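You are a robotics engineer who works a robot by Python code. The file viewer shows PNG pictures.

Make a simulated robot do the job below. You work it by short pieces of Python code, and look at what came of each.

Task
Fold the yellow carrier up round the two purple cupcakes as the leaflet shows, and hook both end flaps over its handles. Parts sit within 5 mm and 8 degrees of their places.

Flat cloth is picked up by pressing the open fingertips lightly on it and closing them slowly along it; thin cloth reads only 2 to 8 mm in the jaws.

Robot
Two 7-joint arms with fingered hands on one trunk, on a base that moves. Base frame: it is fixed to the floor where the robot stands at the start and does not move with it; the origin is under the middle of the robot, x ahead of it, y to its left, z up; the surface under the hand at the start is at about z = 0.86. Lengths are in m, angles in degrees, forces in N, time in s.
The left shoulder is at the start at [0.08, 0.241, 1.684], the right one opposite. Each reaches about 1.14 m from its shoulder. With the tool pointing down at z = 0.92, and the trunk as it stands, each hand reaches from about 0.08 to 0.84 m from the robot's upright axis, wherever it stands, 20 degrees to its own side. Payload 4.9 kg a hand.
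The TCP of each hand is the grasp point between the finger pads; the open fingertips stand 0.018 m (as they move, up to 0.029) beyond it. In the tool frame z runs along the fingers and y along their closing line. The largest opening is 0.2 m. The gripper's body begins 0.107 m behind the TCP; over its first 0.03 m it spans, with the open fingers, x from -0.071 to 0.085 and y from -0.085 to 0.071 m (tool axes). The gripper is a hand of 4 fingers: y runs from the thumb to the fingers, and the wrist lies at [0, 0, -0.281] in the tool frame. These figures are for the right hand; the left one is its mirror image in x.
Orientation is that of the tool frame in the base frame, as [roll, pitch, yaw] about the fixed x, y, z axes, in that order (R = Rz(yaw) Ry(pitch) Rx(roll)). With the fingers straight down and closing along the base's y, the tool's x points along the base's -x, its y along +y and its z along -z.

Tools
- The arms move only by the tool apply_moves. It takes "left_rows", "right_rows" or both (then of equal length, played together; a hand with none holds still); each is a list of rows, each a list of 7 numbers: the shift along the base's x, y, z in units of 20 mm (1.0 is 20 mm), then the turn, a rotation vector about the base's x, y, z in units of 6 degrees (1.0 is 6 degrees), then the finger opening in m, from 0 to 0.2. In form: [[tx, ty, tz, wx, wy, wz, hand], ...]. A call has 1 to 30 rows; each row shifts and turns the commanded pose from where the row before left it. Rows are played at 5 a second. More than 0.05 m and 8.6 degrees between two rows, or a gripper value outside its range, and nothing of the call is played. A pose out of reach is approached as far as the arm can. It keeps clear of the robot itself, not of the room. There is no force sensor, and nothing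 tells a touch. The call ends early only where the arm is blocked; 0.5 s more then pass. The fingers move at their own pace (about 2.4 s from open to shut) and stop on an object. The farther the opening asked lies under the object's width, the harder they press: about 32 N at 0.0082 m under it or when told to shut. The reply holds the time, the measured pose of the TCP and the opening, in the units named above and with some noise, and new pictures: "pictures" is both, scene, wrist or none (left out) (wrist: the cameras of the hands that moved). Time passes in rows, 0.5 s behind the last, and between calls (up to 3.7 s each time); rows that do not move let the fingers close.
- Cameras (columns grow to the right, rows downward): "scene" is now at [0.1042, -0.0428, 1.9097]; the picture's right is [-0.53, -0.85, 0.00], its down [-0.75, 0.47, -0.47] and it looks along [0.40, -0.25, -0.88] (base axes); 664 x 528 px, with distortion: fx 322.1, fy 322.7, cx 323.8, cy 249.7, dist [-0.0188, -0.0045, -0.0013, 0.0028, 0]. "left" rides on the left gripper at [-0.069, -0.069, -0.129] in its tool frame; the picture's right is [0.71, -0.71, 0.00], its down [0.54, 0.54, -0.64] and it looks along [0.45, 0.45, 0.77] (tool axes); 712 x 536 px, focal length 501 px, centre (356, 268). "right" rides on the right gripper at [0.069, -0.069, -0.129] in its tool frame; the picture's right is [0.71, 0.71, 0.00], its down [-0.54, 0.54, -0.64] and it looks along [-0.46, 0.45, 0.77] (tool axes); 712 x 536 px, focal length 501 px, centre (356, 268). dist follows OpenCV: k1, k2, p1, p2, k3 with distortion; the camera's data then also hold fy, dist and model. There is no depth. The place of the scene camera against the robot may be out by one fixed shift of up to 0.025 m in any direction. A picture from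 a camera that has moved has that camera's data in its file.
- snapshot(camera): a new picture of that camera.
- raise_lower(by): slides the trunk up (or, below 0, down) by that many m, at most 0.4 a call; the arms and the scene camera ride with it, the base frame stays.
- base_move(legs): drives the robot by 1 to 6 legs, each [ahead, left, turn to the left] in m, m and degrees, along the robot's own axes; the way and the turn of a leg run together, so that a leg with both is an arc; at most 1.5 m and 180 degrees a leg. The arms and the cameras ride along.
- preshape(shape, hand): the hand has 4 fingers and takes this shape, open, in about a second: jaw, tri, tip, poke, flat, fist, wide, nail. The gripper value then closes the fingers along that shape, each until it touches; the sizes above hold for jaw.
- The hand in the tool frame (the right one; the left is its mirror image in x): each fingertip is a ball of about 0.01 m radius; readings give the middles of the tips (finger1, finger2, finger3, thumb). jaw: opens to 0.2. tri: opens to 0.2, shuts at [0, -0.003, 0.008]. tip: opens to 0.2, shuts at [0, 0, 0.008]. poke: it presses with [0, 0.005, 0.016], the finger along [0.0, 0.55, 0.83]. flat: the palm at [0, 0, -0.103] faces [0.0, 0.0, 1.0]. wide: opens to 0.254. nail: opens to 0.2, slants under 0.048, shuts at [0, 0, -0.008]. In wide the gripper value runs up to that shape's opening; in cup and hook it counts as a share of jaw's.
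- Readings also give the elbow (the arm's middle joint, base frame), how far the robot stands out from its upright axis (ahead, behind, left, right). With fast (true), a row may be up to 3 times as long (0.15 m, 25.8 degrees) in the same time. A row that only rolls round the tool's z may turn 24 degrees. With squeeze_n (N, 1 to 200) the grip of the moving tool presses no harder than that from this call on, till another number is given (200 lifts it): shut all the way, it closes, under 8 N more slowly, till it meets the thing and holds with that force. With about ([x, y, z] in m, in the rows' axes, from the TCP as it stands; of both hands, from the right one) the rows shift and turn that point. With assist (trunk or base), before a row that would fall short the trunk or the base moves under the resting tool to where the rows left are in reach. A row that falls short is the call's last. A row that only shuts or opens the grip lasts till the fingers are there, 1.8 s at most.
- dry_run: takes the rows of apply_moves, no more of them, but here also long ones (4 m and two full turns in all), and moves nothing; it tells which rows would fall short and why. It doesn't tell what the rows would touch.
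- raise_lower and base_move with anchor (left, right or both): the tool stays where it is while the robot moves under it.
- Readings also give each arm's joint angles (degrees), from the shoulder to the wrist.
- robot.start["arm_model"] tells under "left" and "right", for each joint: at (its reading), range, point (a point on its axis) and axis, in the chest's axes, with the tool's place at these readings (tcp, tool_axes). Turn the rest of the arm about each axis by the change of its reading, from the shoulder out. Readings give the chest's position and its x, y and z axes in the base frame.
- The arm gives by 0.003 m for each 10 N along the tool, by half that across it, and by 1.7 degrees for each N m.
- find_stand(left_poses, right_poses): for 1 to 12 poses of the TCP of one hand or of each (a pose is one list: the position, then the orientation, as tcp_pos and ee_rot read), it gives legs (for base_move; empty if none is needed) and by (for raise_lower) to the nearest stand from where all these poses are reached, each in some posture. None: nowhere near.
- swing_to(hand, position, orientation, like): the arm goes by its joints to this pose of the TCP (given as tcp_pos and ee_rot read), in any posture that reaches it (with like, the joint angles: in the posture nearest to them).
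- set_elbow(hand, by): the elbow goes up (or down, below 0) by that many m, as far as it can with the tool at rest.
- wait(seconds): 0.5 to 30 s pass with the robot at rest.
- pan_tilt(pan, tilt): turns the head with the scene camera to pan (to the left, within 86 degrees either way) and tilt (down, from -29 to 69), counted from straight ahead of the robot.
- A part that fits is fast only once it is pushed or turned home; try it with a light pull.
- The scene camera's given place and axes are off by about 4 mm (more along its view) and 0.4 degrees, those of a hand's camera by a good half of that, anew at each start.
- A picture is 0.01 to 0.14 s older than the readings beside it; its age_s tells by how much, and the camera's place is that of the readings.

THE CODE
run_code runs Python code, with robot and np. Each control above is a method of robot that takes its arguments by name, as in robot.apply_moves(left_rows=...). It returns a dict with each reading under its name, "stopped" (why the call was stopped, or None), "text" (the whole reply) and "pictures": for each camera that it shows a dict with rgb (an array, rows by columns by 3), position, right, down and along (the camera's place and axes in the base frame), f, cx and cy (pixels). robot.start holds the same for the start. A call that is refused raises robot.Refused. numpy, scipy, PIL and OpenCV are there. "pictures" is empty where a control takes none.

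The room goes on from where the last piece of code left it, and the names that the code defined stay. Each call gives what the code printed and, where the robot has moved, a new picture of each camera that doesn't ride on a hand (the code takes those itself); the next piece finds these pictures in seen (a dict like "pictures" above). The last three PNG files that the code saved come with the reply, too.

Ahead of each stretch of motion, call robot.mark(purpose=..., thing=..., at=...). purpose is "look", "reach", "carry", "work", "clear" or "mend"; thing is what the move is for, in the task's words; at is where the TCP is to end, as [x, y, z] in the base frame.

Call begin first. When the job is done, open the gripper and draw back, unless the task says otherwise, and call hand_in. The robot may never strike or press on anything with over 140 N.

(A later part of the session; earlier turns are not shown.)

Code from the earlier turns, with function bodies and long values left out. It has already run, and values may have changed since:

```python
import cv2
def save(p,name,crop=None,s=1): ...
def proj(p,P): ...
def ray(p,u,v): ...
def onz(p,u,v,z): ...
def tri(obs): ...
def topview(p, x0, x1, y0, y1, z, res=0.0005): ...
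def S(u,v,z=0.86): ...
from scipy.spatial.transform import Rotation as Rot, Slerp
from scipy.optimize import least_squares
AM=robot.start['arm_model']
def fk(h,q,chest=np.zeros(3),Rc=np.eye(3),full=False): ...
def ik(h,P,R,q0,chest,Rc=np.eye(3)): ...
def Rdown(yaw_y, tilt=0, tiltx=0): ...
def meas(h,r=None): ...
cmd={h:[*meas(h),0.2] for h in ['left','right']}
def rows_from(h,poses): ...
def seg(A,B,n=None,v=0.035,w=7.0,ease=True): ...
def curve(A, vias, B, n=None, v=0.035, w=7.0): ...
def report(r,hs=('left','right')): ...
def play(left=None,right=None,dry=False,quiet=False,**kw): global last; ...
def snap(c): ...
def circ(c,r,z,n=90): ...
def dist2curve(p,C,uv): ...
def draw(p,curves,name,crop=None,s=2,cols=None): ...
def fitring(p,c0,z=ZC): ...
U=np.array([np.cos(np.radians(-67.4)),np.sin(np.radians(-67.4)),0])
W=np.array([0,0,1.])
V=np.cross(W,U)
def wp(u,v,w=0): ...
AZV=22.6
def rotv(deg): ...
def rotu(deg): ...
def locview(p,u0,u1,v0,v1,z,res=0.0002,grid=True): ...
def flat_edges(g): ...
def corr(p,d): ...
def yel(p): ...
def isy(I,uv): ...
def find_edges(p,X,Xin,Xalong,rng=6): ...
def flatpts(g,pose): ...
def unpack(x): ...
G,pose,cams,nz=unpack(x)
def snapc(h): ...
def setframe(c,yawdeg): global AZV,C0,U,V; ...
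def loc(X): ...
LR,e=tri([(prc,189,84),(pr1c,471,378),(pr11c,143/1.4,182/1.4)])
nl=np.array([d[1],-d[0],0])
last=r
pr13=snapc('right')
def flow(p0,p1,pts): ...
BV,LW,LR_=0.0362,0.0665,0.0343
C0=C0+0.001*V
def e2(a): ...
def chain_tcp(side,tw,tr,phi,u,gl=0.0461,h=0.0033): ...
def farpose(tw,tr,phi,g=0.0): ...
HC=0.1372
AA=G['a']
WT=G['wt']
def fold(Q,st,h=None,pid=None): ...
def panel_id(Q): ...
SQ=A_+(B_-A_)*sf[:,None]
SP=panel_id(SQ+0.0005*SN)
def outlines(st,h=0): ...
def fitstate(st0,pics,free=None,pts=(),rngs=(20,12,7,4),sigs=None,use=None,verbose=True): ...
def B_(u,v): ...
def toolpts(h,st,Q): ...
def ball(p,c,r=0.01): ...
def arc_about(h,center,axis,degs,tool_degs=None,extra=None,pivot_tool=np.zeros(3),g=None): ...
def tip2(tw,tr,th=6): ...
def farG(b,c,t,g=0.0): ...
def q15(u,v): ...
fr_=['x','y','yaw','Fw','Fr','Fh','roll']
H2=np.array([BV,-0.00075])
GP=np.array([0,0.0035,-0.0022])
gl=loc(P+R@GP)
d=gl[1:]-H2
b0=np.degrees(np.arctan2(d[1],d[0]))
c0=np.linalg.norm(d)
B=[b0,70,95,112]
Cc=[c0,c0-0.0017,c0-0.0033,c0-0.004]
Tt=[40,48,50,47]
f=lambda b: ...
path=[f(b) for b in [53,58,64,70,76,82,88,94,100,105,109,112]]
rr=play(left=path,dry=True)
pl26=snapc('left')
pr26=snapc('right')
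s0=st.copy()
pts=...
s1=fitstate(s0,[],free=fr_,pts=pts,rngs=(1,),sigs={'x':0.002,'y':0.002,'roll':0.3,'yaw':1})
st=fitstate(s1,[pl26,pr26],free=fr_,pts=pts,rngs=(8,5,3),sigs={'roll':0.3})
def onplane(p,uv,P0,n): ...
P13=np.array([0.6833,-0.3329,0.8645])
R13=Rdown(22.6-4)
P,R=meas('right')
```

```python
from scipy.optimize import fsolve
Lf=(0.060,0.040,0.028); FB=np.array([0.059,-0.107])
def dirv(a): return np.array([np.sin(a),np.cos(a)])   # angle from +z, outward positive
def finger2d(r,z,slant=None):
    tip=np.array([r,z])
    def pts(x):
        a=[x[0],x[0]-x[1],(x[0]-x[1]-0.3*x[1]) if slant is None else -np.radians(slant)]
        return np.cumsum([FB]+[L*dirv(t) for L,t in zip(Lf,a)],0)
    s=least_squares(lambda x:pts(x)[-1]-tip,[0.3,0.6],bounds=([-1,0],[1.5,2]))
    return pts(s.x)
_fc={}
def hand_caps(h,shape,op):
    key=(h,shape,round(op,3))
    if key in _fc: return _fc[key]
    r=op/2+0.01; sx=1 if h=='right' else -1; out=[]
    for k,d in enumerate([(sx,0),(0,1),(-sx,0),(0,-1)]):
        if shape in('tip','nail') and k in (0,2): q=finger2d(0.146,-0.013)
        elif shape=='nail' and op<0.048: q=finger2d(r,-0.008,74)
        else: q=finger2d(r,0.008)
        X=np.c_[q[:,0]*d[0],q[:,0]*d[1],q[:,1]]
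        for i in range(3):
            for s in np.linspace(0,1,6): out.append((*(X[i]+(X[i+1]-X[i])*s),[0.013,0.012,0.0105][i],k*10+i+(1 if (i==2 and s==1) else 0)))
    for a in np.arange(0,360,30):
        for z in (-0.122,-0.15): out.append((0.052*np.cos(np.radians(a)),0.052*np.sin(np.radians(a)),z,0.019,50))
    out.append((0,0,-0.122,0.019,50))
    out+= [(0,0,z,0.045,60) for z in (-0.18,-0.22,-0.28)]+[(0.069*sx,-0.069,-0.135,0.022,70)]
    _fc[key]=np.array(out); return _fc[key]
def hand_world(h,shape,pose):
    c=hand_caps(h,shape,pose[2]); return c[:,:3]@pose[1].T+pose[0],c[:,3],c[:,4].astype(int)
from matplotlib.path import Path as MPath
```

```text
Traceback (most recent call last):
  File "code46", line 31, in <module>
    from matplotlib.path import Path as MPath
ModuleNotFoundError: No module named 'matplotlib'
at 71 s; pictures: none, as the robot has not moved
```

```python
def inside(Q):
    g=G; au,av=abs(Q[:,0]),abs(Q[:,1])
    poly=np.array([(0,0),(g['f3u'],0),(g['f3u'],g['f3v']),(g['f2u'],g['f2v']),(g['f1u'],g['f1v']),(g['fc'],g['ew']),(g['a'],g['ew']),(g['a'],g['wt']),(g['ru'],g['wt']),(g['ru'],g['e0v']),(g['e1u'],g['e1v']),(g['e2u'],g['e2v']),(g['e3u'],g['e3v']),(g['nu'],g['nv']),(g['h1u'],g['h1v']),(g['h2u'],g['h2v']),(0,g['h2v'])],np.float32)
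    hole=np.array([(-1,g['o3v']),(g['o1u'],g['o3v']),(g['o2u'],g['o2v']),(g['o1u'],g['o1v']),(-1,g['o1v'])],np.float32)
    slot=np.array([(g['s1u'],-1),(g['s1u'],g['s1v']),(g['s2u'],g['s1v']),(g['s3u'],g['s3v']),(g['s3u'],-1)],np.float32)
    t=lambda P,a,b:cv2.pointPolygonTest(P,(float(a),float(b)),False)
    return np.array([t(poly,a,b)>=0 and t(hole,a,b)<=0 and t(slot,a,b)<=0 for a,b in zip(au,av)])
gq=np.array([(u,v) for u in np.arange(-0.1875,0.188,0.003) for v in np.arange(-0.1935,0.194,0.003)]); CQ=np.vstack([gq[inside(gq)],SQ]); CP=np.r_[panel_id(gq[inside(gq)]),SP]
from scipy.spatial import cKDTree
PN=['base','Fwall','Froof','Fhandle','Nwall','Nroof','Nhandle','Rwall','Rflap','Lwall','Lflap']
LEAN=np.radians(28)
def clear(h,shape,pose,st,other=None,skip=()):
    X,rad,idn=hand_world(h,shape,pose); k=~np.isin(idn,skip); o={}
    Cw=fold(CQ,st,0,CP)[0]; d,j=cKDTree(Cw).query(X); d=d-rad-0.00075; i=np.where(k)[0][np.argmin(d[k])]; o['card']=(round(d[i]*1000),int(idn[i]),PN[CP[j[i]]])
    cups=np.array([fold(np.array([[s*0.031,0]]),st,z)[0][0] for s in (1,-1) for z in (0.028,0.047)]); cr=np.array([0.024,0.008]*2)
    d=np.linalg.norm(X[:,None]-cups,axis=2)-rad[:,None]-cr; o['cup']=round(d.min()*1000)
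    dl=((LR-X)@nl)*np.cos(LEAN)+(X[:,2]-LR[2])*np.sin(LEAN)-rad; lat=(X-LR)@np.array([-nl[1],nl[0],0]); dl=np.where((lat>-rad-0.01)&(X[:,2]<1.2),dl,1); o['leaf']=round(dl.min()*1000)
    dt=X[:,2]-rad-0.8588; i=np.argmin(dt); o['table']=(round(dt[i]*1000),int(idn[i]))
    if other:
        Y,r2,id2=hand_world(*other); D=np.linalg.norm(X[:,None]-Y,axis=2)-rad[:,None]-r2; i,j=np.unravel_index(D.argmin(),D.shape); o['hand']=(round(D[i,j]*1000),int(idn[i]),int(id2[j]))
    return o
print(finger2d(0.025,0.008),finger2d(0.025,-0.008,74))
setframe([0.4984,-0.4086,0.8604],-68.3); st[:6]=[*C0,-68.3,0,0]
Rg=Rdown(AZV); OP=0.045; F2=np.array([0,OP/2+0.01,-0.008])
def ballpos(tw,tr,th,s):
    a=tw+tr+th; return H2+LW*e2(tw)+LR_*e2(tw+tr)+s*e2(a)+0.0108*e2(a-90)
def pushpose(tw,tr,th,u=-0.036,dv=0,dw=0):
    s=0.033-0.0108*np.radians(tw+tr+th-44); q=ballpos(tw,tr,th,s)
    return (wp(u,q[0]+dv,q[1]+dw)-Rg@F2,Rg,OP)
seq=[(24.8,19.5,0),(32,24,2),(42,29,4),(52,30,4),(62,30,4),(72,30,4),(82,30,4),(92,30,4),(100,30,4),(106,30,4),(109,30,4)]
oth=('right','jaw',cmd['right'])
for a in seq:
    s_=st.copy(); s_[6:9]=a; p=pushpose(*a); print(a,loc(p[0]),clear('left','nail',p,s_,oth,skip=(13,)))
for dv,dw in [(0.03,0.05),(0.028,0.02),(0.022,0.003),(0.01,-0.001)]:
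    p=pushpose(*seq[0],dv=dv,dw=dw); print(dv,dw,clear('left','nail',p,st,oth))
```

```text
[[ 0.059  -0.107 ]
 [ 0.0642 -0.0472]
 [ 0.0436 -0.0129]
 [ 0.025   0.008 ]] [[ 0.059  -0.107 ]
 [ 0.0742 -0.049 ]
 [ 0.0519 -0.0157]
 [ 0.025  -0.008 ]]
(24.8, 19.5, 0) [-0.036   0.1197  0.0584] {'card': (2, 12, 'Fhandle'), 'cup': 41, 'leaf': 108, 'table': (57, 13), 'hand': (61, 3, 20)}
(32, 24, 2) [-0.036   0.1045  0.075 ] {'card': (3, 12, 'Fhandle'), 'cup': 42, 'leaf': 127, 'table': (74, 13), 'hand': (46, 3, 20)}
(42, 29, 4) [-0.036   0.0817  0.0916] {'card': (4, 12, 'Fhandle'), 'cup': 45, 'leaf': 151, 'table': (91, 13), 'hand': (30, 3, 20)}
(52, 30, 4) [-0.036   0.0619  0.1019] {'card': (5, 12, 'Fhandle'), 'cup': 51, 'leaf': 170, 'table': (101, 13), 'hand': (24, 3, 20)}
(62, 30, 4) [-0.036   0.042   0.1084] {'card': (5, 12, 'Fhandle'), 'cup': 53, 'leaf': 188, 'table': (108, 13), 'hand': (25, 3, 20)}
(72, 30, 4) [-0.036   0.0216  0.1115] {'card': (5, 12, 'Fhandle'), 'cup': 56, 'leaf': 204, 'table': (111, 13), 'hand': (33, 3, 20)}
(82, 30, 4) [-0.036   0.0013  0.1111] {'card': (5, 12, 'Fhandle'), 'cup': 61, 'leaf': 219, 'table': (110, 13), 'hand': (44, 3, 20)}
(92, 30, 4) [-0.036  -0.0184  0.1073] {'card': (5, 12, 'Fhandle'), 'cup': 52, 'leaf': 232, 'table': (106, 13), 'hand': (30, 3, 10)}
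(100, 30, 4) [-0.036  -0.0333  0.1021] {'card': (4, 12, 'Fhandle'), 'cup': 46, 'leaf': 240, 'table': (101, 13), 'hand': (21, 3, 10)}
(106, 30, 4) [-0.036  -0.0438  0.0969] {'card': (4, 12, 'Fhandle'), 'cup': 41, 'leaf': 245, 'table': (96, 13), 'hand': (17, 3, 10)}
(109, 30, 4) [-0.036  -0.0488  0.0939] {'card': (4, 12, 'Fhandle'), 'cup': 40, 'leaf': 247, 'table': (93, 13), 'hand': (16, 3, 10)}
0.03 0.05 {'card': (26, 13, 'Fhandle'), 'cup': 97, 'leaf': 109, 'table': (107, 13), 'hand': (91, 3, 20)}
0.028 0.02 {'card': (13, 13, 'Fhandle'), 'cup': 75, 'leaf': 97, 'table': (77, 13), 'hand': (85, 3, 20)}
0.022 0.003 {'card': (10, 33, 'Fhandle'), 'cup': 60, 'leaf': 93, 'table': (60, 13), 'hand': (80, 3, 20)}
0.01 -0.001 {'card': (7, 13, 'Fhandle'), 'cup': 48, 'leaf': 100, 'table': (56, 13), 'hand': (70, 3, 20)}
at 71 s; pictures: none, as the robot has not moved
```

```python
pA=pushpose(*seq[0],dv=0.03,dw=0.05)
robot.mark(purpose='mend',thing='far handle of the yellow carrier',at=pushpose(*seq[0])[0].tolist())
path=curve(cmd['left'],[wp(-0.04,0.05,0.16),wp(-0.036,0.14,0.15)],pA,n=10)
path=[(p,R,OP) for p,R,g in path]
for p in path: print(loc(p[0]),clear('left','nail',p,st,oth))
rr=play(left=path,dry=True)
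if 'every row' in rr['text']:
    r=play(left=path); print(r['left_fingertips'],r['left_elbow'])
pl27=snapc('left'); draw(pl27,outlines(st),'b.png',None,1.5)
```

```text
[-0.0064 -0.005   0.1331] {'card': (91, 31, 'Nwall'), 'cup': 63, 'leaf': 225, 'table': (93, 31), 'hand': (17, 3, 50)}
[-0.0132  0.0098  0.1382] {'card': (101, 31, 'Nwall'), 'cup': 63, 'leaf': 220, 'table': (102, 31), 'hand': (24, 3, 50)}
[-0.02    0.0279  0.1428] {'card': (110, 31, 'base'), 'cup': 62, 'leaf': 212, 'table': (112, 31), 'hand': (30, 3, 50)}
[-0.0258  0.0484  0.146 ] {'card': (107, 13, 'Fhandle'), 'cup': 65, 'leaf': 200, 'table': (120, 31), 'hand': (39, 3, 20)}
[-0.0304  0.0704  0.1469] {'card': (89, 13, 'Fhandle'), 'cup': 72, 'leaf': 186, 'table': (127, 31), 'hand': (47, 3, 20)}
[-0.0336  0.0927  0.1452] {'card': (73, 13, 'Fhandle'), 'cup': 81, 'leaf': 170, 'table': (132, 31), 'hand': (59, 3, 20)}
[-0.0354  0.1136  0.1403] {'card': (58, 13, 'Fhandle'), 'cup': 90, 'leaf': 153, 'table': (132, 33), 'hand': (71, 3, 20)}
[-0.0361  0.1315  0.132 ] {'card': (45, 13, 'Fhandle'), 'cup': 97, 'leaf': 135, 'table': (127, 33), 'hand': (82, 3, 20)}
[-0.0361  0.1441  0.1205] {'card': (35, 13, 'Fhandle'), 'cup': 99, 'leaf': 120, 'table': (118, 33), 'hand': (90, 3, 20)}
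[-0.036   0.1497  0.1084] {'card': (26, 13, 'Fhandle'), 'cup': 97, 'leaf': 109, 'table': (107, 13), 'hand': (91, 3, 20)}
left hand would fall short: row 1, 2, 3, 4, 5 (row 1: the arm would meet the robot's body; short by 0.006 m and 1.0 degrees; another posture of the arm reaches the last pose; with assist the robot looks for a place from which the rows are in reach)
left fingertips at the last pose, as now bent (base frame): [[0.668, -0.432, 0.966], [0.63, -0.317, 0.979], [0.578, -0.207, 0.966], [0.615, -0.323, 0.979]]
at 71 s; pictures: scene, b.png
```

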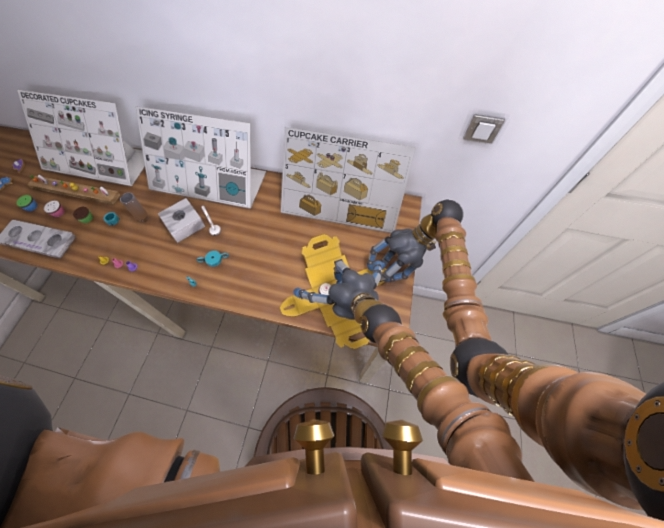

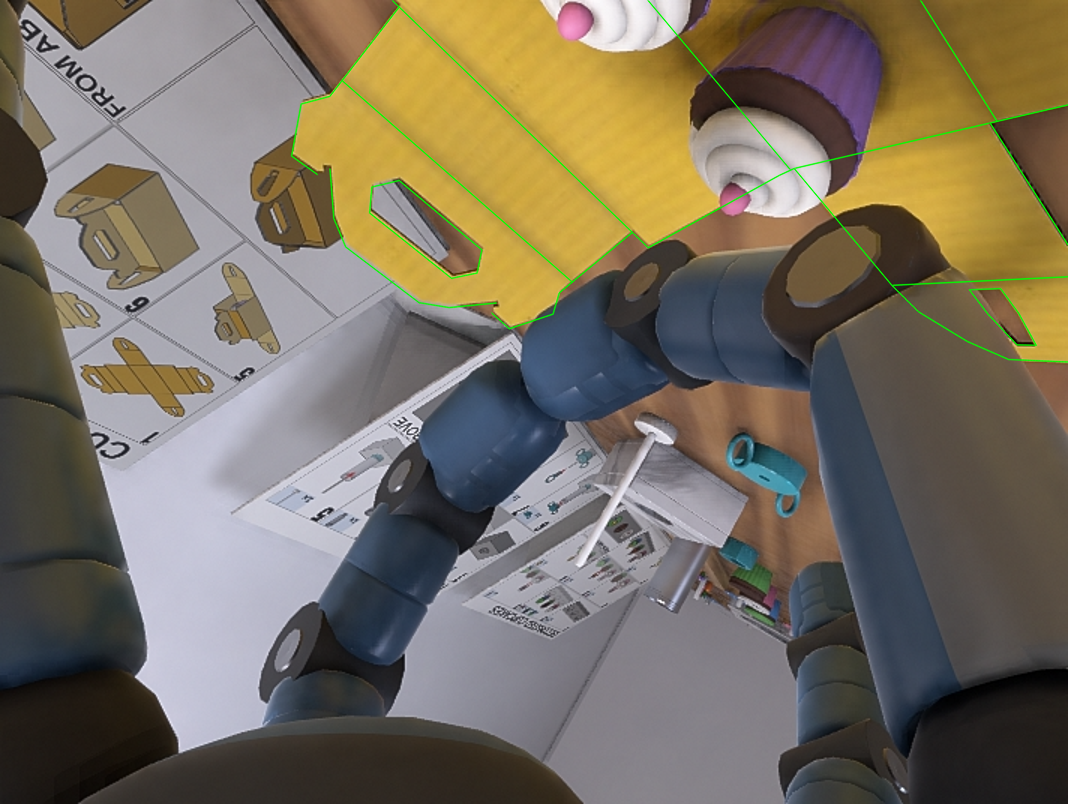

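```python
def chest(r=None):
    r=r or last; return np.array(r['chest position']),np.array(r['chest axes']).T
ch,Rch=chest(); qn=np.array(last['left_joint angles'])
p_,R_,pts_=fk('left',qn,ch,Rch,True); print(p_,meas('left')[0],pts_[3],pts_[5])
def ik_elbow(h,P,R,q0,Ew,wgt=30):
    rg=np.array(AM[h]['range'],float); ch,Rch=chest()
    def f(q):
        p,r,pts=fk(h,q,ch,Rch,True)
        return np.r_[(p-P)*1000,Rot.from_matrix(r@R.T).as_rotvec()*200,(pts[3]-Ew)*wgt,(q-q0)*0.003]
    s=least_squares(f,np.clip(q0,rg[:,0]+4,rg[:,1]-4),bounds=(rg[:,0]+3,rg[:,1]-3),max_nfev=80)
    return s.x,np.linalg.norm(s.fun[:6]),fk(h,s.x,ch,Rch,True)[2][3]
for q0_,Ew in [([-53,44,81,57,-45,-73,13],[0.3,-0.45,1.4]),([-53,20,60,80,-30,-90,13],[0.2,-0.25,1.2]),([-10,20,-20,80,30,-100,-30],[0.2,0.0,1.2]),([10,40,-50,80,50,-80,-50],[0.3,0.1,1.4])]:
    q,e,El=ik_elbow('left',pA[0],pA[1],np.array(q0_,float),np.array(Ew)); print(q.round(),round(e,1),El)
    dev=[]
    for s in np.linspace(0,1,9):
        p,R,pts=fk('left',qn+(q-qn)*s,ch,Rch,True); c=clear('left','nail',(p,R,0.0),st,oth); dev.append((loc(p).round(2).tolist(),c['card'][0],c['hand'][0],c['leaf']))
    print(dev)
def rev(k):
    return [f(b) for b in [109,105,100,94,88,82,76][:k]]
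for name,pp in [('fwd',seg(cmd['left'],(cmd['left'][0]+0.12*V+0.02*W,cmd['left'][1],OP),n=6)),('right-fwd',seg(cmd['left'],(cmd['left'][0]+[0.10,0,0.0],cmd['left'][1],OP),n=6)),('rev',rev(7))]:
    print(name); play(left=pp,dry=True)
```

```text
[ 0.4766 -0.4137  0.9917] [ 0.4821 -0.4135  0.9887] [-0.0131 -0.5576  1.4629] [ 0.2845 -0.4884  1.1822]
[-62.  64. 109.  83. -65. -70.  -8.] 0.1 [ 0.2736 -0.4735  1.4089]
[([-0.0, -0.02, 0.13], 103, 11, 235), ([-0.0, 0.01, 0.12], 94, 23, 202), ([-0.0, 0.03, 0.11], 87, -3, 173), ([-0.01, 0.06, 0.1], 74, 0, 149), ([-0.01, 0.08, 0.1], 50, 20, 130), ([-0.01, 0.1, 0.1], 30, 41, 117), ([-0.02, 0.12, 0.1], 18, 59, 109), ([-0.03, 0.14, 0.1], 14, 76, 106), ([-0.04, 0.15, 0.11], 19, 91, 109)]
[ -41.   21.   32.   83.  -11. -101.   30.] 0.0 [ 0.2168 -0.2511  1.2113]
[([-0.0, -0.02, 0.13], 103, 11, 235), ([-0.0, 0.1, 0.17], 94, 77, 155), ([-0.0, 0.2, 0.21], 91, 114, 104), ([0.01, 0.27, 0.25], 137, 178, 72), ([0.02, 0.31, 0.27], 174, 220, 53), ([0.02, 0.32, 0.26], 179, 232, 43), ([0.02, 0.29, 0.23], 149, 214, 43), ([0.0, 0.24, 0.17], 81, 179, 61), ([-0.04, 0.15, 0.11], 19, 91, 109)]
[ 23.  29. -61.  83.  26. -97.  60.] 0.2 [ 0.2858 -0.0795  1.2351]
[([-0.0, -0.02, 0.13], 103, 11, 235), ([0.02, 0.22, 0.29], 163, 151, 186), ([0.01, 0.38, 0.47], 337, 357, 1000), ([0.01, 0.46, 0.63], 503, 495, 1000), ([0.05, 0.48, 0.7], 583, 547, 1000), ([0.1, 0.46, 0.66], 548, 501, 1000), ([0.12, 0.41, 0.5], 410, 382, 1000), ([0.07, 0.31, 0.29], 219, 254, 86), ([-0.04, 0.15, 0.11], 19, 91, 110)]
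[ 30.  55. -99.  83.  56. -78.  81.] 0.2 [0.3892 0.0061 1.3544]
[([-0.0, -0.02, 0.13], 103, 11, 235), ([0.07, 0.24, 0.36], 194, 184, 235), ([0.07, 0.4, 0.65], 476, 442, 1000), ([0.08, 0.42, 0.92], 718, 604, 1000), ([0.17, 0.35, 1.05], 807, 673, 1000), ([0.29, 0.28, 0.98], 792, 622, 1000), ([0.34, 0.25, 0.73], 594, 425, 1000), ([0.23, 0.24, 0.39], 265, 193, 125), ([-0.04, 0.15, 0.11], 19, 91, 110)]
fwd
every row is in reach
left fingertips at the last pose, as now bent (base frame): [[0.64, -0.481, 1.006], [0.592, -0.37, 1.021], [0.553, -0.255, 1.008], [0.582, -0.374, 1.009]]
right-fwd
every row is in reach
left fingertips at the last pose, as now bent (base frame): [[0.629, -0.526, 0.986], [0.581, -0.414, 1.001], [0.542, -0.3, 0.988], [0.571, -0.418, 0.989]]
rev
left hand would fall short: row 1 (row 1: the arm would meet the other arm; short by 0.006 m and 1.0 degrees; another posture of the arm reaches the last pose; with assist the robot looks for a place from which the rows are in reach)
left fingertips at the last pose, as now bent (base frame): [[0.612, -0.493, 0.995], [0.563, -0.382, 1.009], [0.523, -0.268, 0.995], [0.553, -0.386, 0.997]]
at 71 s; pictures: scene
```

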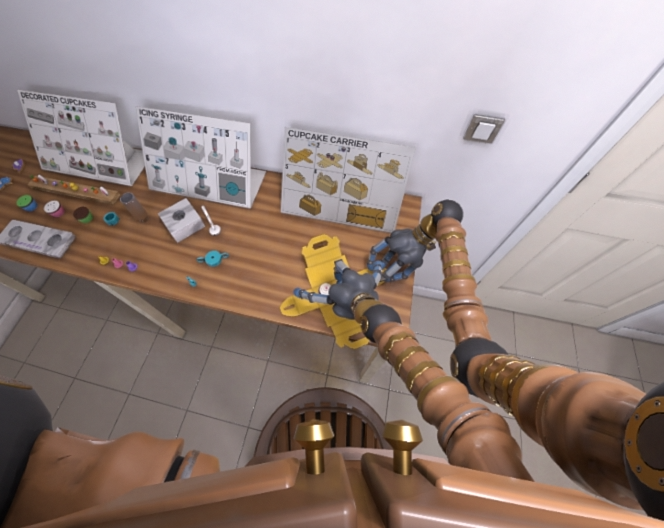

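```python
R0=cmd['left'][1]; rv=Rot.from_matrix(Rg@R0.T).as_rotvec()
W_=[(-0.001,0.0,0.132,0),(-0.001,0.025,0.138,0),(-0.003,0.052,0.144,0.05),(-0.008,0.08,0.148,0.15),(-0.014,0.105,0.148,0.3),(-0.021,0.124,0.144,0.46),(-0.027,0.137,0.137,0.62),(-0.032,0.145,0.128,0.78),(-0.035,0.149,0.118,0.91),(-0.036,0.1497,0.1084,1.0)]
path=[(wp(u,v,w),Rot.from_rotvec(rv*s).as_matrix()@R0,OP) for u,v,w,s in W_]
for p in path: print(loc(p[0]),clear('left','nail',p,st,oth))
rr=play(left=path,dry=True)
if 'every row' in rr['text']:
    r=play(left=path); print(r['left_fingertips'],r['left_elbow'])
pl27=snapc('left'); draw(pl27,outlines(st),'b.png',None,1.5)
```

```text
[-0.001  0.     0.132] {'card': (87, 31, 'Nwall'), 'cup': 57, 'leaf': 218, 'table': (89, 31), 'hand': (12, 3, 50)}
[-0.001  0.025  0.138] {'card': (93, 31, 'base'), 'cup': 51, 'leaf': 203, 'table': (95, 31), 'hand': (11, 3, 50)}
[-0.003  0.052  0.144] {'card': (101, 31, 'base'), 'cup': 52, 'leaf': 187, 'table': (103, 31), 'hand': (19, 3, 20)}
[-0.008  0.08   0.148] {'card': (93, 13, 'Fhandle'), 'cup': 63, 'leaf': 170, 'table': (111, 31), 'hand': (33, 3, 20)}
[-0.014  0.105  0.148] {'card': (77, 13, 'Fhandle'), 'cup': 76, 'leaf': 155, 'table': (119, 31), 'hand': (53, 3, 20)}
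[-0.021  0.124  0.144] {'card': (64, 13, 'Fhandle'), 'cup': 88, 'leaf': 142, 'table': (122, 31), 'hand': (71, 3, 20)}
[-0.027  0.137  0.137] {'card': (54, 13, 'Fhandle'), 'cup': 95, 'leaf': 131, 'table': (123, 31), 'hand': (83, 3, 20)}
[-0.032  0.145  0.128] {'card': (44, 13, 'Fhandle'), 'cup': 99, 'leaf': 122, 'table': (121, 33), 'hand': (90, 3, 20)}
[-0.035  0.149  0.118] {'card': (35, 13, 'Fhandle'), 'cup': 99, 'leaf': 115, 'table': (115, 33), 'hand': (92, 3, 20)}
[-0.036   0.1497  0.1084] {'card': (26, 13, 'Fhandle'), 'cup': 97, 'leaf': 109, 'table': (107, 13), 'hand': (91, 3, 20)}
every row is in reach
left fingertips at the last pose, as now bent (base frame): [[0.668, -0.432, 0.966], [0.63, -0.317, 0.979], [0.578, -0.207, 0.966], [0.615, -0.323, 0.979]]
left tcp [ 0.6235 -0.3192  0.9716] err mm [-0.7  0.6  2.8] rot err [ 0.   0.2 -0.1] grip 0.0439 q [-64.3, 63.0, 107.9, 85.0, -63.0, -72.0, -7.8]
[[-0.146, 0.0005, -0.0127], [0.0, 0.0311, -0.0075], [0.1456, 0.0, -0.0127], [0.0006, -0.0326, -0.0075]] [0.2668, -0.4741, 1.3992]
at 73 s; pictures: scene, b.png
```

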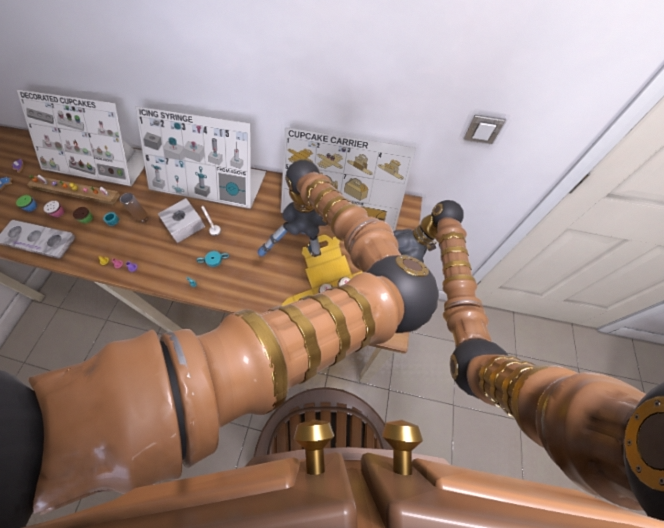

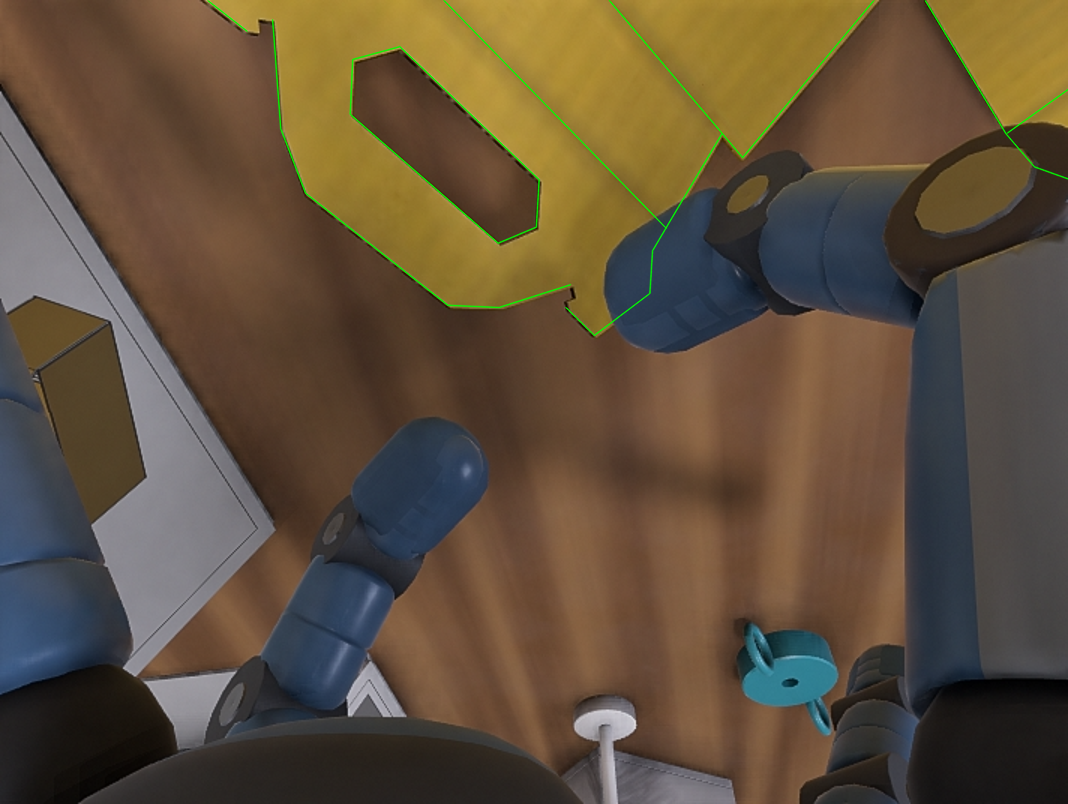

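```python
offL=np.array([0.0010,-0.0005,-0.0012])
path=[pushpose(*seq[0],dv=dv,dw=dw) for dv,dw in [(0.029,0.032),(0.026,0.014),(0.019,0.002),(0.009,-0.001)]]+[pushpose(*a) for a in seq]
path=[(p+offL,R,g) for p,R,g in path]
robot.mark(purpose='work',thing='far side wall of the yellow carrier',at=path[-1][0].tolist())
rr=play(left=path,dry=True)
if 'every row' in rr['text']:
    r=play(left=path); print(r['left_fingertips'],r['left_elbow'])
pl28=snapc('left'); pr28=snapc('right')
s0=st.copy(); s0[6:9]=seq[-1]
draw(pl28,outlines(s0),'b.png',None,1.5); draw(pr28,outlines(s0),'c.png',None,1.5)
```

```text
every row is in reach
left fingertips at the last pose, as now bent (base frame): [[0.494, -0.529, 0.967], [0.469, -0.381, 0.962], [0.385, -0.258, 0.967], [0.41, -0.405, 0.962]]
left tcp [ 0.4403 -0.3922  0.9554] err mm [-0.5  1.5  2.3] rot err [ 0.  -0.1  0.1] grip 0.0462 q [-95.0, 59.4, 118.2, 105.1, -51.7, -74.7, -1.6]
[[-0.146, 0.0005, -0.0127], [0.0, 0.0311, -0.0075], [0.1456, 0.0, -0.0127], [0.0006, -0.0326, -0.0075]] [0.0633, -0.5147, 1.3706]
at 77 s; pictures: scene, b.png, c.png
```

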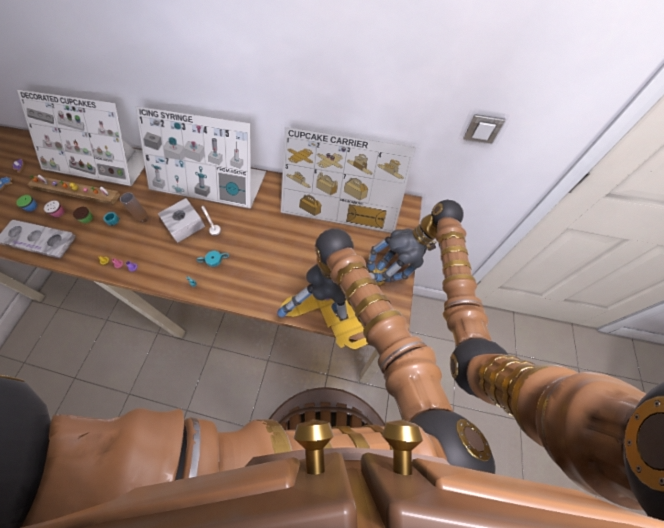

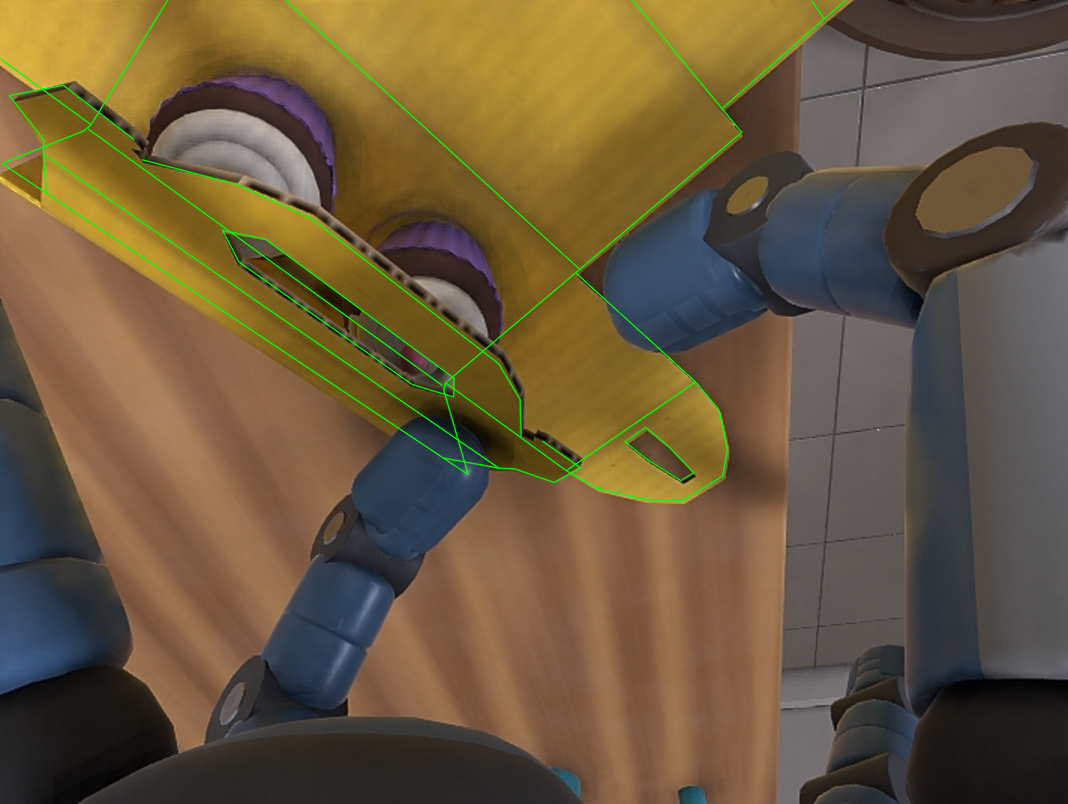

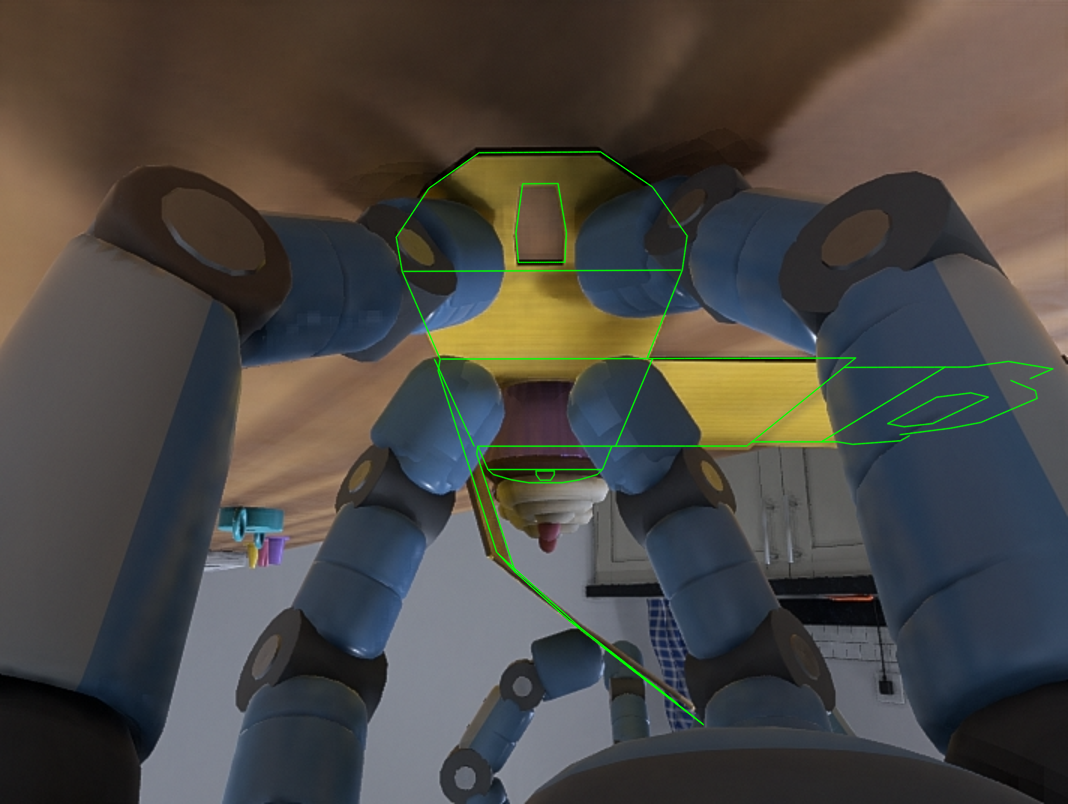

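```python
e1,e2_=onz(pl28,*q15(800,70),0.859),onz(pl28,*q15(779,800),0.859); print(e1,e2_,loc(e1),loc(e2_))
ed=(e2_-e1)/np.linalg.norm(e2_-e1); en=np.array([ed[1],-ed[0],0]); print(en)
for u in (-0.06,-0.046,-0.036,0): print(u,'edge v',-((wp(u,0)-e1)@en)/(V@en))
def clear2(h,shape,pose,st,other=None,skip=()):
    o=clear(h,shape,pose,st,other,skip); X,rad,idn=hand_world(h,shape,pose)
    a=np.maximum(-(X-e1)@en,0); b=np.maximum(X[:,2]-0.8588,0); d=np.hypot(a,b)-rad; i=d.argmin(); o['table']=(round(d[i]*1000),int(idn[i])); return o
def Rn(tilt,roll): return rotu(tilt)@rotv(-roll)@Rg     # tilt>0: body toward the robot; roll>0: body to the left
print(Rn(28,25)[:,2]@U,Rn(28,25)[:,2]@V)
TB=np.array([0,-(OP/2+0.01),-0.008])
def nearball(tw,tr,th,s):
    q=ballpos(tw,tr,th,s); return np.array([-q[0],q[1]])
def nearpose(q,tilt,roll,u=-0.046,op=OP):
    R=Rn(tilt,roll); return (wp(u,q[0],q[1])-R@np.array([0,-(op/2+0.01),-0.008]),R,op)
sR=st.copy(); sR[6:9]=[89,20,0]
q0_=nearball(0,0,0,0.022)
for tilt,roll in [(28,20),(32,20),(35,25)]:
  print(tilt,roll)
  for dq in [(-0.04,0.05),(-0.04,0.0),(-0.025,-0.004),(-0.01,-0.004),(0,-0.003)]:
    p=nearpose(q0_+dq,tilt,roll); print(dq,loc(p[0]),clear2('left','nail',p,sR,oth))
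```

```text
[ 0.3571 -0.3922  0.859 ] [0.4634 0.1006 0.859 ] [-0.0675 -0.1252 -0.0014] [-0.4861  0.1557 -0.0014]
[ 0.9775 -0.2108  0.    ]
-0.06 edge v -0.1302490870573191
-0.046 edge v -0.13964511969335905
-0.036 edge v -0.14635657157624465
0 edge v -0.170517798354633
0.4226182617406995 0.42548573314511834
28 20
(-0.04, 0.05) [-0.0433 -0.1668  0.0471] {'card': (33, 33, 'Nhandle'), 'cup': 101, 'leaf': 369, 'table': (53, 33), 'hand': (138, 3, 10)}
(-0.04, 0.0) [-0.0433 -0.1668 -0.0029] {'card': (8, 13, 'Nhandle'), 'cup': 87, 'leaf': 345, 'table': (10, 13), 'hand': (142, 3, 10)}
(-0.025, -0.004) [-0.0433 -0.1518 -0.0069] {'card': (4, 13, 'Nroof'), 'cup': 72, 'leaf': 326, 'table': (6, 13), 'hand': (129, 3, 10)}
(-0.01, -0.004) [-0.0433 -0.1368 -0.0069] {'card': (4, 33, 'Nhandle'), 'cup': 57, 'leaf': 315, 'table': (6, 13), 'hand': (116, 3, 10)}
(0, -0.003) [-0.0433 -0.1268 -0.0059] {'card': (3, 33, 'Nhandle'), 'cup': 48, 'leaf': 309, 'table': (6, 33), 'hand': (107, 3, 10)}
32 20
(-0.04, 0.05) [-0.0433 -0.1675  0.0493] {'card': (33, 33, 'Nhandle'), 'cup': 106, 'leaf': 374, 'table': (53, 33), 'hand': (142, 3, 10)}
(-0.04, 0.0) [-0.0433 -0.1675 -0.0007] {'card': (12, 33, 'Nhandle'), 'cup': 91, 'leaf': 350, 'table': (14, 13), 'hand': (146, 3, 10)}
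(-0.025, -0.004) [-0.0433 -0.1525 -0.0047] {'card': (7, 33, 'Nhandle'), 'cup': 76, 'leaf': 334, 'table': (10, 13), 'hand': (133, 3, 10)}
(-0.01, -0.004) [-0.0433 -0.1375 -0.0047] {'card': (4, 33, 'Nhandle'), 'cup': 61, 'leaf': 319, 'table': (10, 13), 'hand': (120, 3, 10)}
(0, -0.003) [-0.0433 -0.1275 -0.0037] {'card': (3, 33, 'Nhandle'), 'cup': 52, 'leaf': 312, 'table': (6, 33), 'hand': (111, 3, 10)}
35 25
(-0.04, 0.05) [-0.0426 -0.1682  0.0512] {'card': (33, 33, 'Nhandle'), 'cup': 111, 'leaf': 378, 'table': (53, 33), 'hand': (154, 3, 10)}
(-0.04, 0.0) [-0.0426 -0.1682  0.0012] {'card': (12, 33, 'Nhandle'), 'cup': 95, 'leaf': 355, 'table': (17, 13), 'hand': (155, 3, 10)}
(-0.025, -0.004) [-0.0426 -0.1532 -0.0028] {'card': (7, 33, 'Nhandle'), 'cup': 79, 'leaf': 342, 'table': (13, 13), 'hand': (142, 3, 10)}
(-0.01, -0.004) [-0.0426 -0.1382 -0.0028] {'card': (4, 33, 'Nhandle'), 'cup': 65, 'leaf': 331, 'table': (13, 13), 'hand': (128, 3, 10)}
(0, -0.003) [-0.0426 -0.1282 -0.0018] {'card': (3, 33, 'Nhandle'), 'cup': 55, 'leaf': 324, 'table': (6, 33), 'hand': (119, 3, 10)}
at 77 s; pictures: none, as the robot has not moved
```

```python
ROLL=20
P0=cmd['left'][0].copy()
rel=[(wp(-0.036,v,w)+offL,Rg,OP) for v,w in [(-0.035,0.102),(-0.015,0.111),(0.004,0.119),(0.014,0.135),(0.014,0.160),(0.008,0.178)]]
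pH=nearpose(q0_+(-0.036,0.004),33,ROLL)
tr_=curve(rel[-1],[wp(-0.04,-0.10,0.20),wp(-0.043,-0.17,0.10)],pH,n=11)
hook=[nearpose(q0_+dq,33,ROLL) for dq in [(-0.027,-0.003),(-0.013,-0.004),(0,-0.003)]]
fork=[];fs=[]
for tr,th in [(6,1),(14,3),(22,5),(30,7),(36,7),(40,7)]:
    q=nearball(2,tr,th,0.022); tilt=np.degrees(np.arcsin((0.0155-q[1])/(OP+0.02)))
    fork.append(nearpose(q,tilt,ROLL)); s_=sR.copy(); s_[9:12]=[2,tr,th]; print(tr,round(tilt),loc(fork[-1][0]),clear2('left','nail',fork[-1],s_,oth,skip=(13,33,32,12)))
rais=[]
for tw,tr,th,tilt in [(10,36,5,-8),(20,32,4,-2),(30,30,3,4),(40,30,3,10),(50,30,3,16),(56,30,3,20)]:
    s=0.022-0.0108*np.radians(tw+tr+th-49+tilt+13)
    rais.append(nearpose(nearball(tw,tr,th,s),tilt,ROLL)); s_=sR.copy(); s_[9:12]=[tw,tr,th]; print(tw,round(s,4),loc(rais[-1][0]),clear2('left','nail',rais[-1],s_,oth,skip=(33,32)))
for p in rel[3:]+tr_: print(loc(p[0]),clear2('left','nail',p,sR,oth))
play(left=rel+tr_+hook+fork[1::2]+rais[1::2],dry=True)
```

```text
6 15 [-0.0433 -0.1267  0.    ] {'card': (6, 31, 'Nhandle'), 'cup': 38, 'leaf': 304, 'table': (6, 33), 'hand': (92, 3, 10)}
14 7 [-0.0433 -0.1268  0.0043] {'card': (7, 31, 'Nhandle'), 'cup': 32, 'leaf': 301, 'table': (7, 13), 'hand': (84, 3, 10)}
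22 -1 [-0.0433 -0.1261  0.0086] {'card': (8, 31, 'Nhandle'), 'cup': 24, 'leaf': 296, 'table': (7, 13), 'hand': (76, 3, 10)}
30 -9 [-0.0433 -0.1246  0.0129] {'card': (6, 11, 'Nwall'), 'cup': 16, 'leaf': 291, 'table': (7, 13), 'hand': (67, 3, 10)}
36 -13 [-0.0433 -0.123   0.0157] {'card': (3, 11, 'Nwall'), 'cup': 12, 'leaf': 287, 'table': (6, 11), 'hand': (62, 3, 10)}
40 -17 [-0.0433 -0.1217  0.0176] {'card': (2, 11, 'Nwall'), 'cup': 9, 'leaf': 284, 'table': (4, 11), 'hand': (58, 3, 10)}
10 0.0207 [-0.0433 -0.1158  0.0328] {'card': (12, 31, 'Nhandle'), 'cup': 20, 'leaf': 294, 'table': (27, 13), 'hand': (60, 3, 10)}
20 0.0186 [-0.0433 -0.1069  0.0498] {'card': (16, 31, 'Nhandle'), 'cup': 25, 'leaf': 301, 'table': (43, 23), 'hand': (61, 3, 10)}
30 0.0162 [-0.0433 -0.095   0.0665] {'card': (20, 31, 'Nhandle'), 'cup': 35, 'leaf': 305, 'table': (38, 23), 'hand': (63, 3, 10)}
40 0.0131 [-0.0433 -0.0797  0.0819] {'card': (12, 10, 'Fhandle'), 'cup': 47, 'leaf': 305, 'table': (41, 23), 'hand': (66, 3, 10)}
50 0.0101 [-0.0433 -0.0635  0.0944] {'card': (9, 11, 'Fhandle'), 'cup': 56, 'leaf': 303, 'table': (50, 23), 'hand': (68, 3, 10)}
56 0.0082 [-0.0433 -0.0536  0.1007] {'card': (4, 11, 'Fhandle'), 'cup': 60, 'leaf': 301, 'table': (56, 23), 'hand': (69, 3, 10)}
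[-0.0352  0.0147  0.1338] {'card': (17, 33, 'Fhandle'), 'cup': 79, 'leaf': 219, 'table': (133, 13), 'hand': (45, 3, 50)}
[-0.0352  0.0147  0.1588] {'card': (22, 33, 'Fhandle'), 'cup': 103, 'leaf': 231, 'table': (158, 13), 'hand': (47, 3, 50)}
[-0.0352  0.0087  0.1768] {'card': (38, 33, 'Fhandle'), 'cup': 122, 'leaf': 244, 'table': (176, 13), 'hand': (53, 3, 50)}
[-0.036  -0.0092  0.1796] {'card': (32, 13, 'Fhandle'), 'cup': 126, 'leaf': 261, 'table': (177, 33), 'hand': (56, 3, 50)}
[-0.037  -0.0319  0.1799] {'card': (33, 13, 'Fhandle'), 'cup': 126, 'leaf': 282, 'table': (176, 33), 'hand': (62, 3, 50)}
[-0.0381 -0.0579  0.1753] {'card': (40, 11, 'Fhandle'), 'cup': 126, 'leaf': 304, 'table': (168, 23), 'hand': (74, 3, 50)}
[-0.0393 -0.0845  0.1643] {'card': (46, 11, 'Fhandle'), 'cup': 125, 'leaf': 324, 'table': (155, 23), 'hand': (86, 3, 10)}
[-0.0404 -0.1093  0.1465] {'card': (59, 11, 'Fhandle'), 'cup': 122, 'leaf': 339, 'table': (137, 33), 'hand': (96, 3, 10)}
[-0.0414 -0.1299  0.1235] {'card': (76, 11, 'Fhandle'), 'cup': 116, 'leaf': 349, 'table': (113, 33), 'hand': (107, 3, 10)}
[-0.0421 -0.1456  0.0974] {'card': (81, 31, 'Nhandle'), 'cup': 108, 'leaf': 354, 'table': (89, 33), 'hand': (116, 3, 10)}
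[-0.0426 -0.156   0.0704] {'card': (54, 32, 'Nhandle'), 'cup': 101, 'leaf': 359, 'table': (66, 33), 'hand': (123, 3, 10)}
[-0.043  -0.1618  0.0447] {'card': (29, 33, 'Nhandle'), 'cup': 96, 'leaf': 361, 'table': (48, 33), 'hand': (130, 3, 10)}
[-0.0432 -0.164   0.022 ] {'card': (11, 33, 'Nhandle'), 'cup': 92, 'leaf': 357, 'table': (36, 13), 'hand': (137, 3, 10)}
[-0.0433 -0.1636  0.0038] {'card': (8, 33, 'Nhandle'), 'cup': 89, 'leaf': 351, 'table': (19, 13), 'hand': (142, 3, 10)}
left hand would fall short: row 10, 11, 12, 13, 14, 15, 16, 17, 18, 19, 20, 21 (row 10: the arm would meet the robot's body; short by 0.007 m and 1.0 degrees; another posture of the arm reaches the last pose; with assist the robot looks for a place from which the rows are in reach)
left fingertips at the last pose, as now bent (base frame): [[0.461, -0.519, 1.021], [0.456, -0.375, 0.98], [0.391, -0.251, 0.927], [0.4, -0.397, 0.958]]
at 77 s; pictures: scene
```

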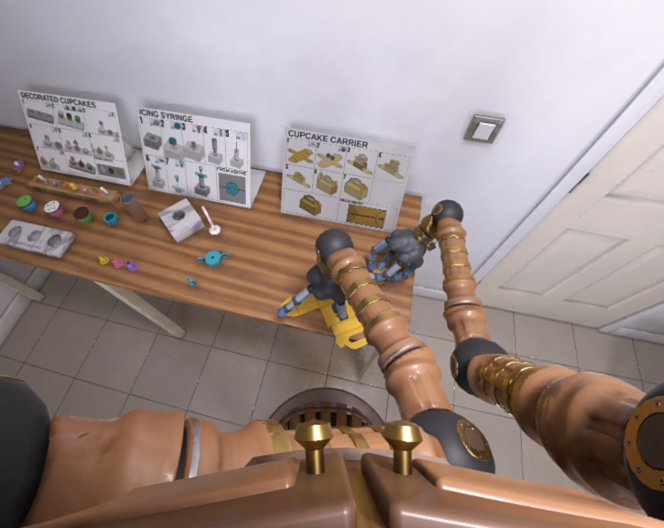

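```python
robot.mark(purpose='clear',thing='far side wall of the yellow carrier',at=rel[-1][0].tolist())
r=play(left=rel); print(r['left_elbow'])
pl29=snapc('left'); pr29=snapc('right')
draw(pl29,outlines(sR),'b.png',None,1.5); draw(pr29,outlines(sR),'c.png',None,1.5)
ch,Rch=chest()
def family(h,pose,q0):
    S_=fk(h,q0,ch,Rch,True)[2][1]; Wr=pose[0]+pose[1]@[0,0,-0.281]; a=(Wr-S_)/np.linalg.norm(Wr-S_)
    dn=np.array([0,0,-1.])-a*(-a[2]); dn/=np.linalg.norm(dn); sd=np.cross(dn,a); sd*=np.sign(sd[1])*(1 if h=='left' else -1)
    q=np.array(q0,float); out={}
    for ang in range(-75,106,15):
        Ew=(S_+Wr)/2+0.3*(np.cos(np.radians(ang))*dn+np.sin(np.radians(ang))*sd)
        q,e,El=ik_elbow(h,pose[0],pose[1],q,Ew); out[ang]=q.copy(); print(ang,q.round(),round(e,1),El.round(2))
    return out
F1=family('left',rel[-1],last['left_joint angles']); print()
F2_=family('left',pH,last['left_joint angles'])
```

```text
left tcp [ 0.4924 -0.3722  1.0394] err mm [-1.1  0.5  2.2] rot err [ 0.  -0.1  0.1] grip 0.0471 q [-89.6, 58.8, 106.8, 108.8, -55.1, -85.9, -3.6]
[0.1035, -0.5159, 1.3721]
-75 [-88.  60. 107. 107. -56. -84.  -4.] 0.0 [ 0.11 -0.52  1.38]
-60 [-91.  49. 100. 107. -48. -94.   3.] 0.0 [ 0.09 -0.47  1.32]
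-45 [ -93.   37.   92.  107.  -39. -103.   12.] 0.0 [ 0.08 -0.41  1.26]
-30 [ -91.   26.   81.  107.  -27. -110.   23.] 0.0 [ 0.09 -0.34  1.21]
-15 [ -88.   20.   73.  107.  -21. -112.   29.] 0.2 [ 0.1  -0.31  1.2 ]
0 [ -88.   20.   73.  107.  -21. -112.   30.] 0.5 [ 0.1 -0.3  1.2]
15 [ -88.   20.   73.  107.  -20. -112.   30.] 0.9 [ 0.1 -0.3  1.2]
30 [ -88.   20.   72.  107.  -20. -112.   30.] 1.1 [ 0.1 -0.3  1.2]
45 [ -88.   19.   72.  107.  -20. -112.   30.] 1.3 [ 0.1 -0.3  1.2]
60 [ -88.   19.   72.  107.  -20. -112.   30.] 1.3 [ 0.1 -0.3  1.2]
75 [ -88.   19.   72.  107.  -20. -112.   30.] 1.3 [ 0.1 -0.3  1.2]
90 [ -88.   20.   72.  107.  -20. -112.   30.] 1.1 [ 0.1 -0.3  1.2]
105 [ -88.   20.   73.  107.  -20. -112.   30.] 0.9 [ 0.1 -0.3  1.2]

-75 [-104.   67.  144.  104.  -19.  -36.  -32.] 66.0 [-0.02 -0.53  1.41]
-60 [-104.   67.  144.  104.  -19.  -36.  -32.] 66.0 [-0.02 -0.53  1.41]
-45 [-104.   67.  144.  104.  -18.  -36.  -32.] 66.0 [-0.02 -0.53  1.41]
-30 [-104.   67.  144.  104.  -18.  -36.  -32.] 66.0 [-0.02 -0.53  1.41]
-15 [-104.   67.  144.  104.  -18.  -36.  -32.] 66.0 [-0.02 -0.53  1.41]
0 [-104.   67.  144.  104.  -18.  -37.  -32.] 66.0 [-0.02 -0.53  1.41]
15 [-104.   67.  144.  104.  -18.  -37.  -32.] 66.0 [-0.02 -0.53  1.41]
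30 [-104.   67.  144.  104.  -18.  -37.  -32.] 66.0 [-0.02 -0.53  1.41]
45 [-104.   67.  144.  104.  -18.  -37.  -32.] 66.0 [-0.02 -0.53  1.41]
60 [-104.   67.  144.  104.  -18.  -36.  -32.] 66.0 [-0.02 -0.53  1.41]
75 [-104.   67.  144.  104.  -18.  -36.  -32.] 66.0 [-0.02 -0.53  1.41]
90 [-104.   67.  144.  104.  -18.  -36.  -32.] 66.0 [-0.02 -0.53  1.41]
105 [-104.   67.  144.  104.  -19.  -36.  -32.] 66.0 [-0.02 -0.53  1.41]
at 79 s; pictures: scene, b.png, c.png
```

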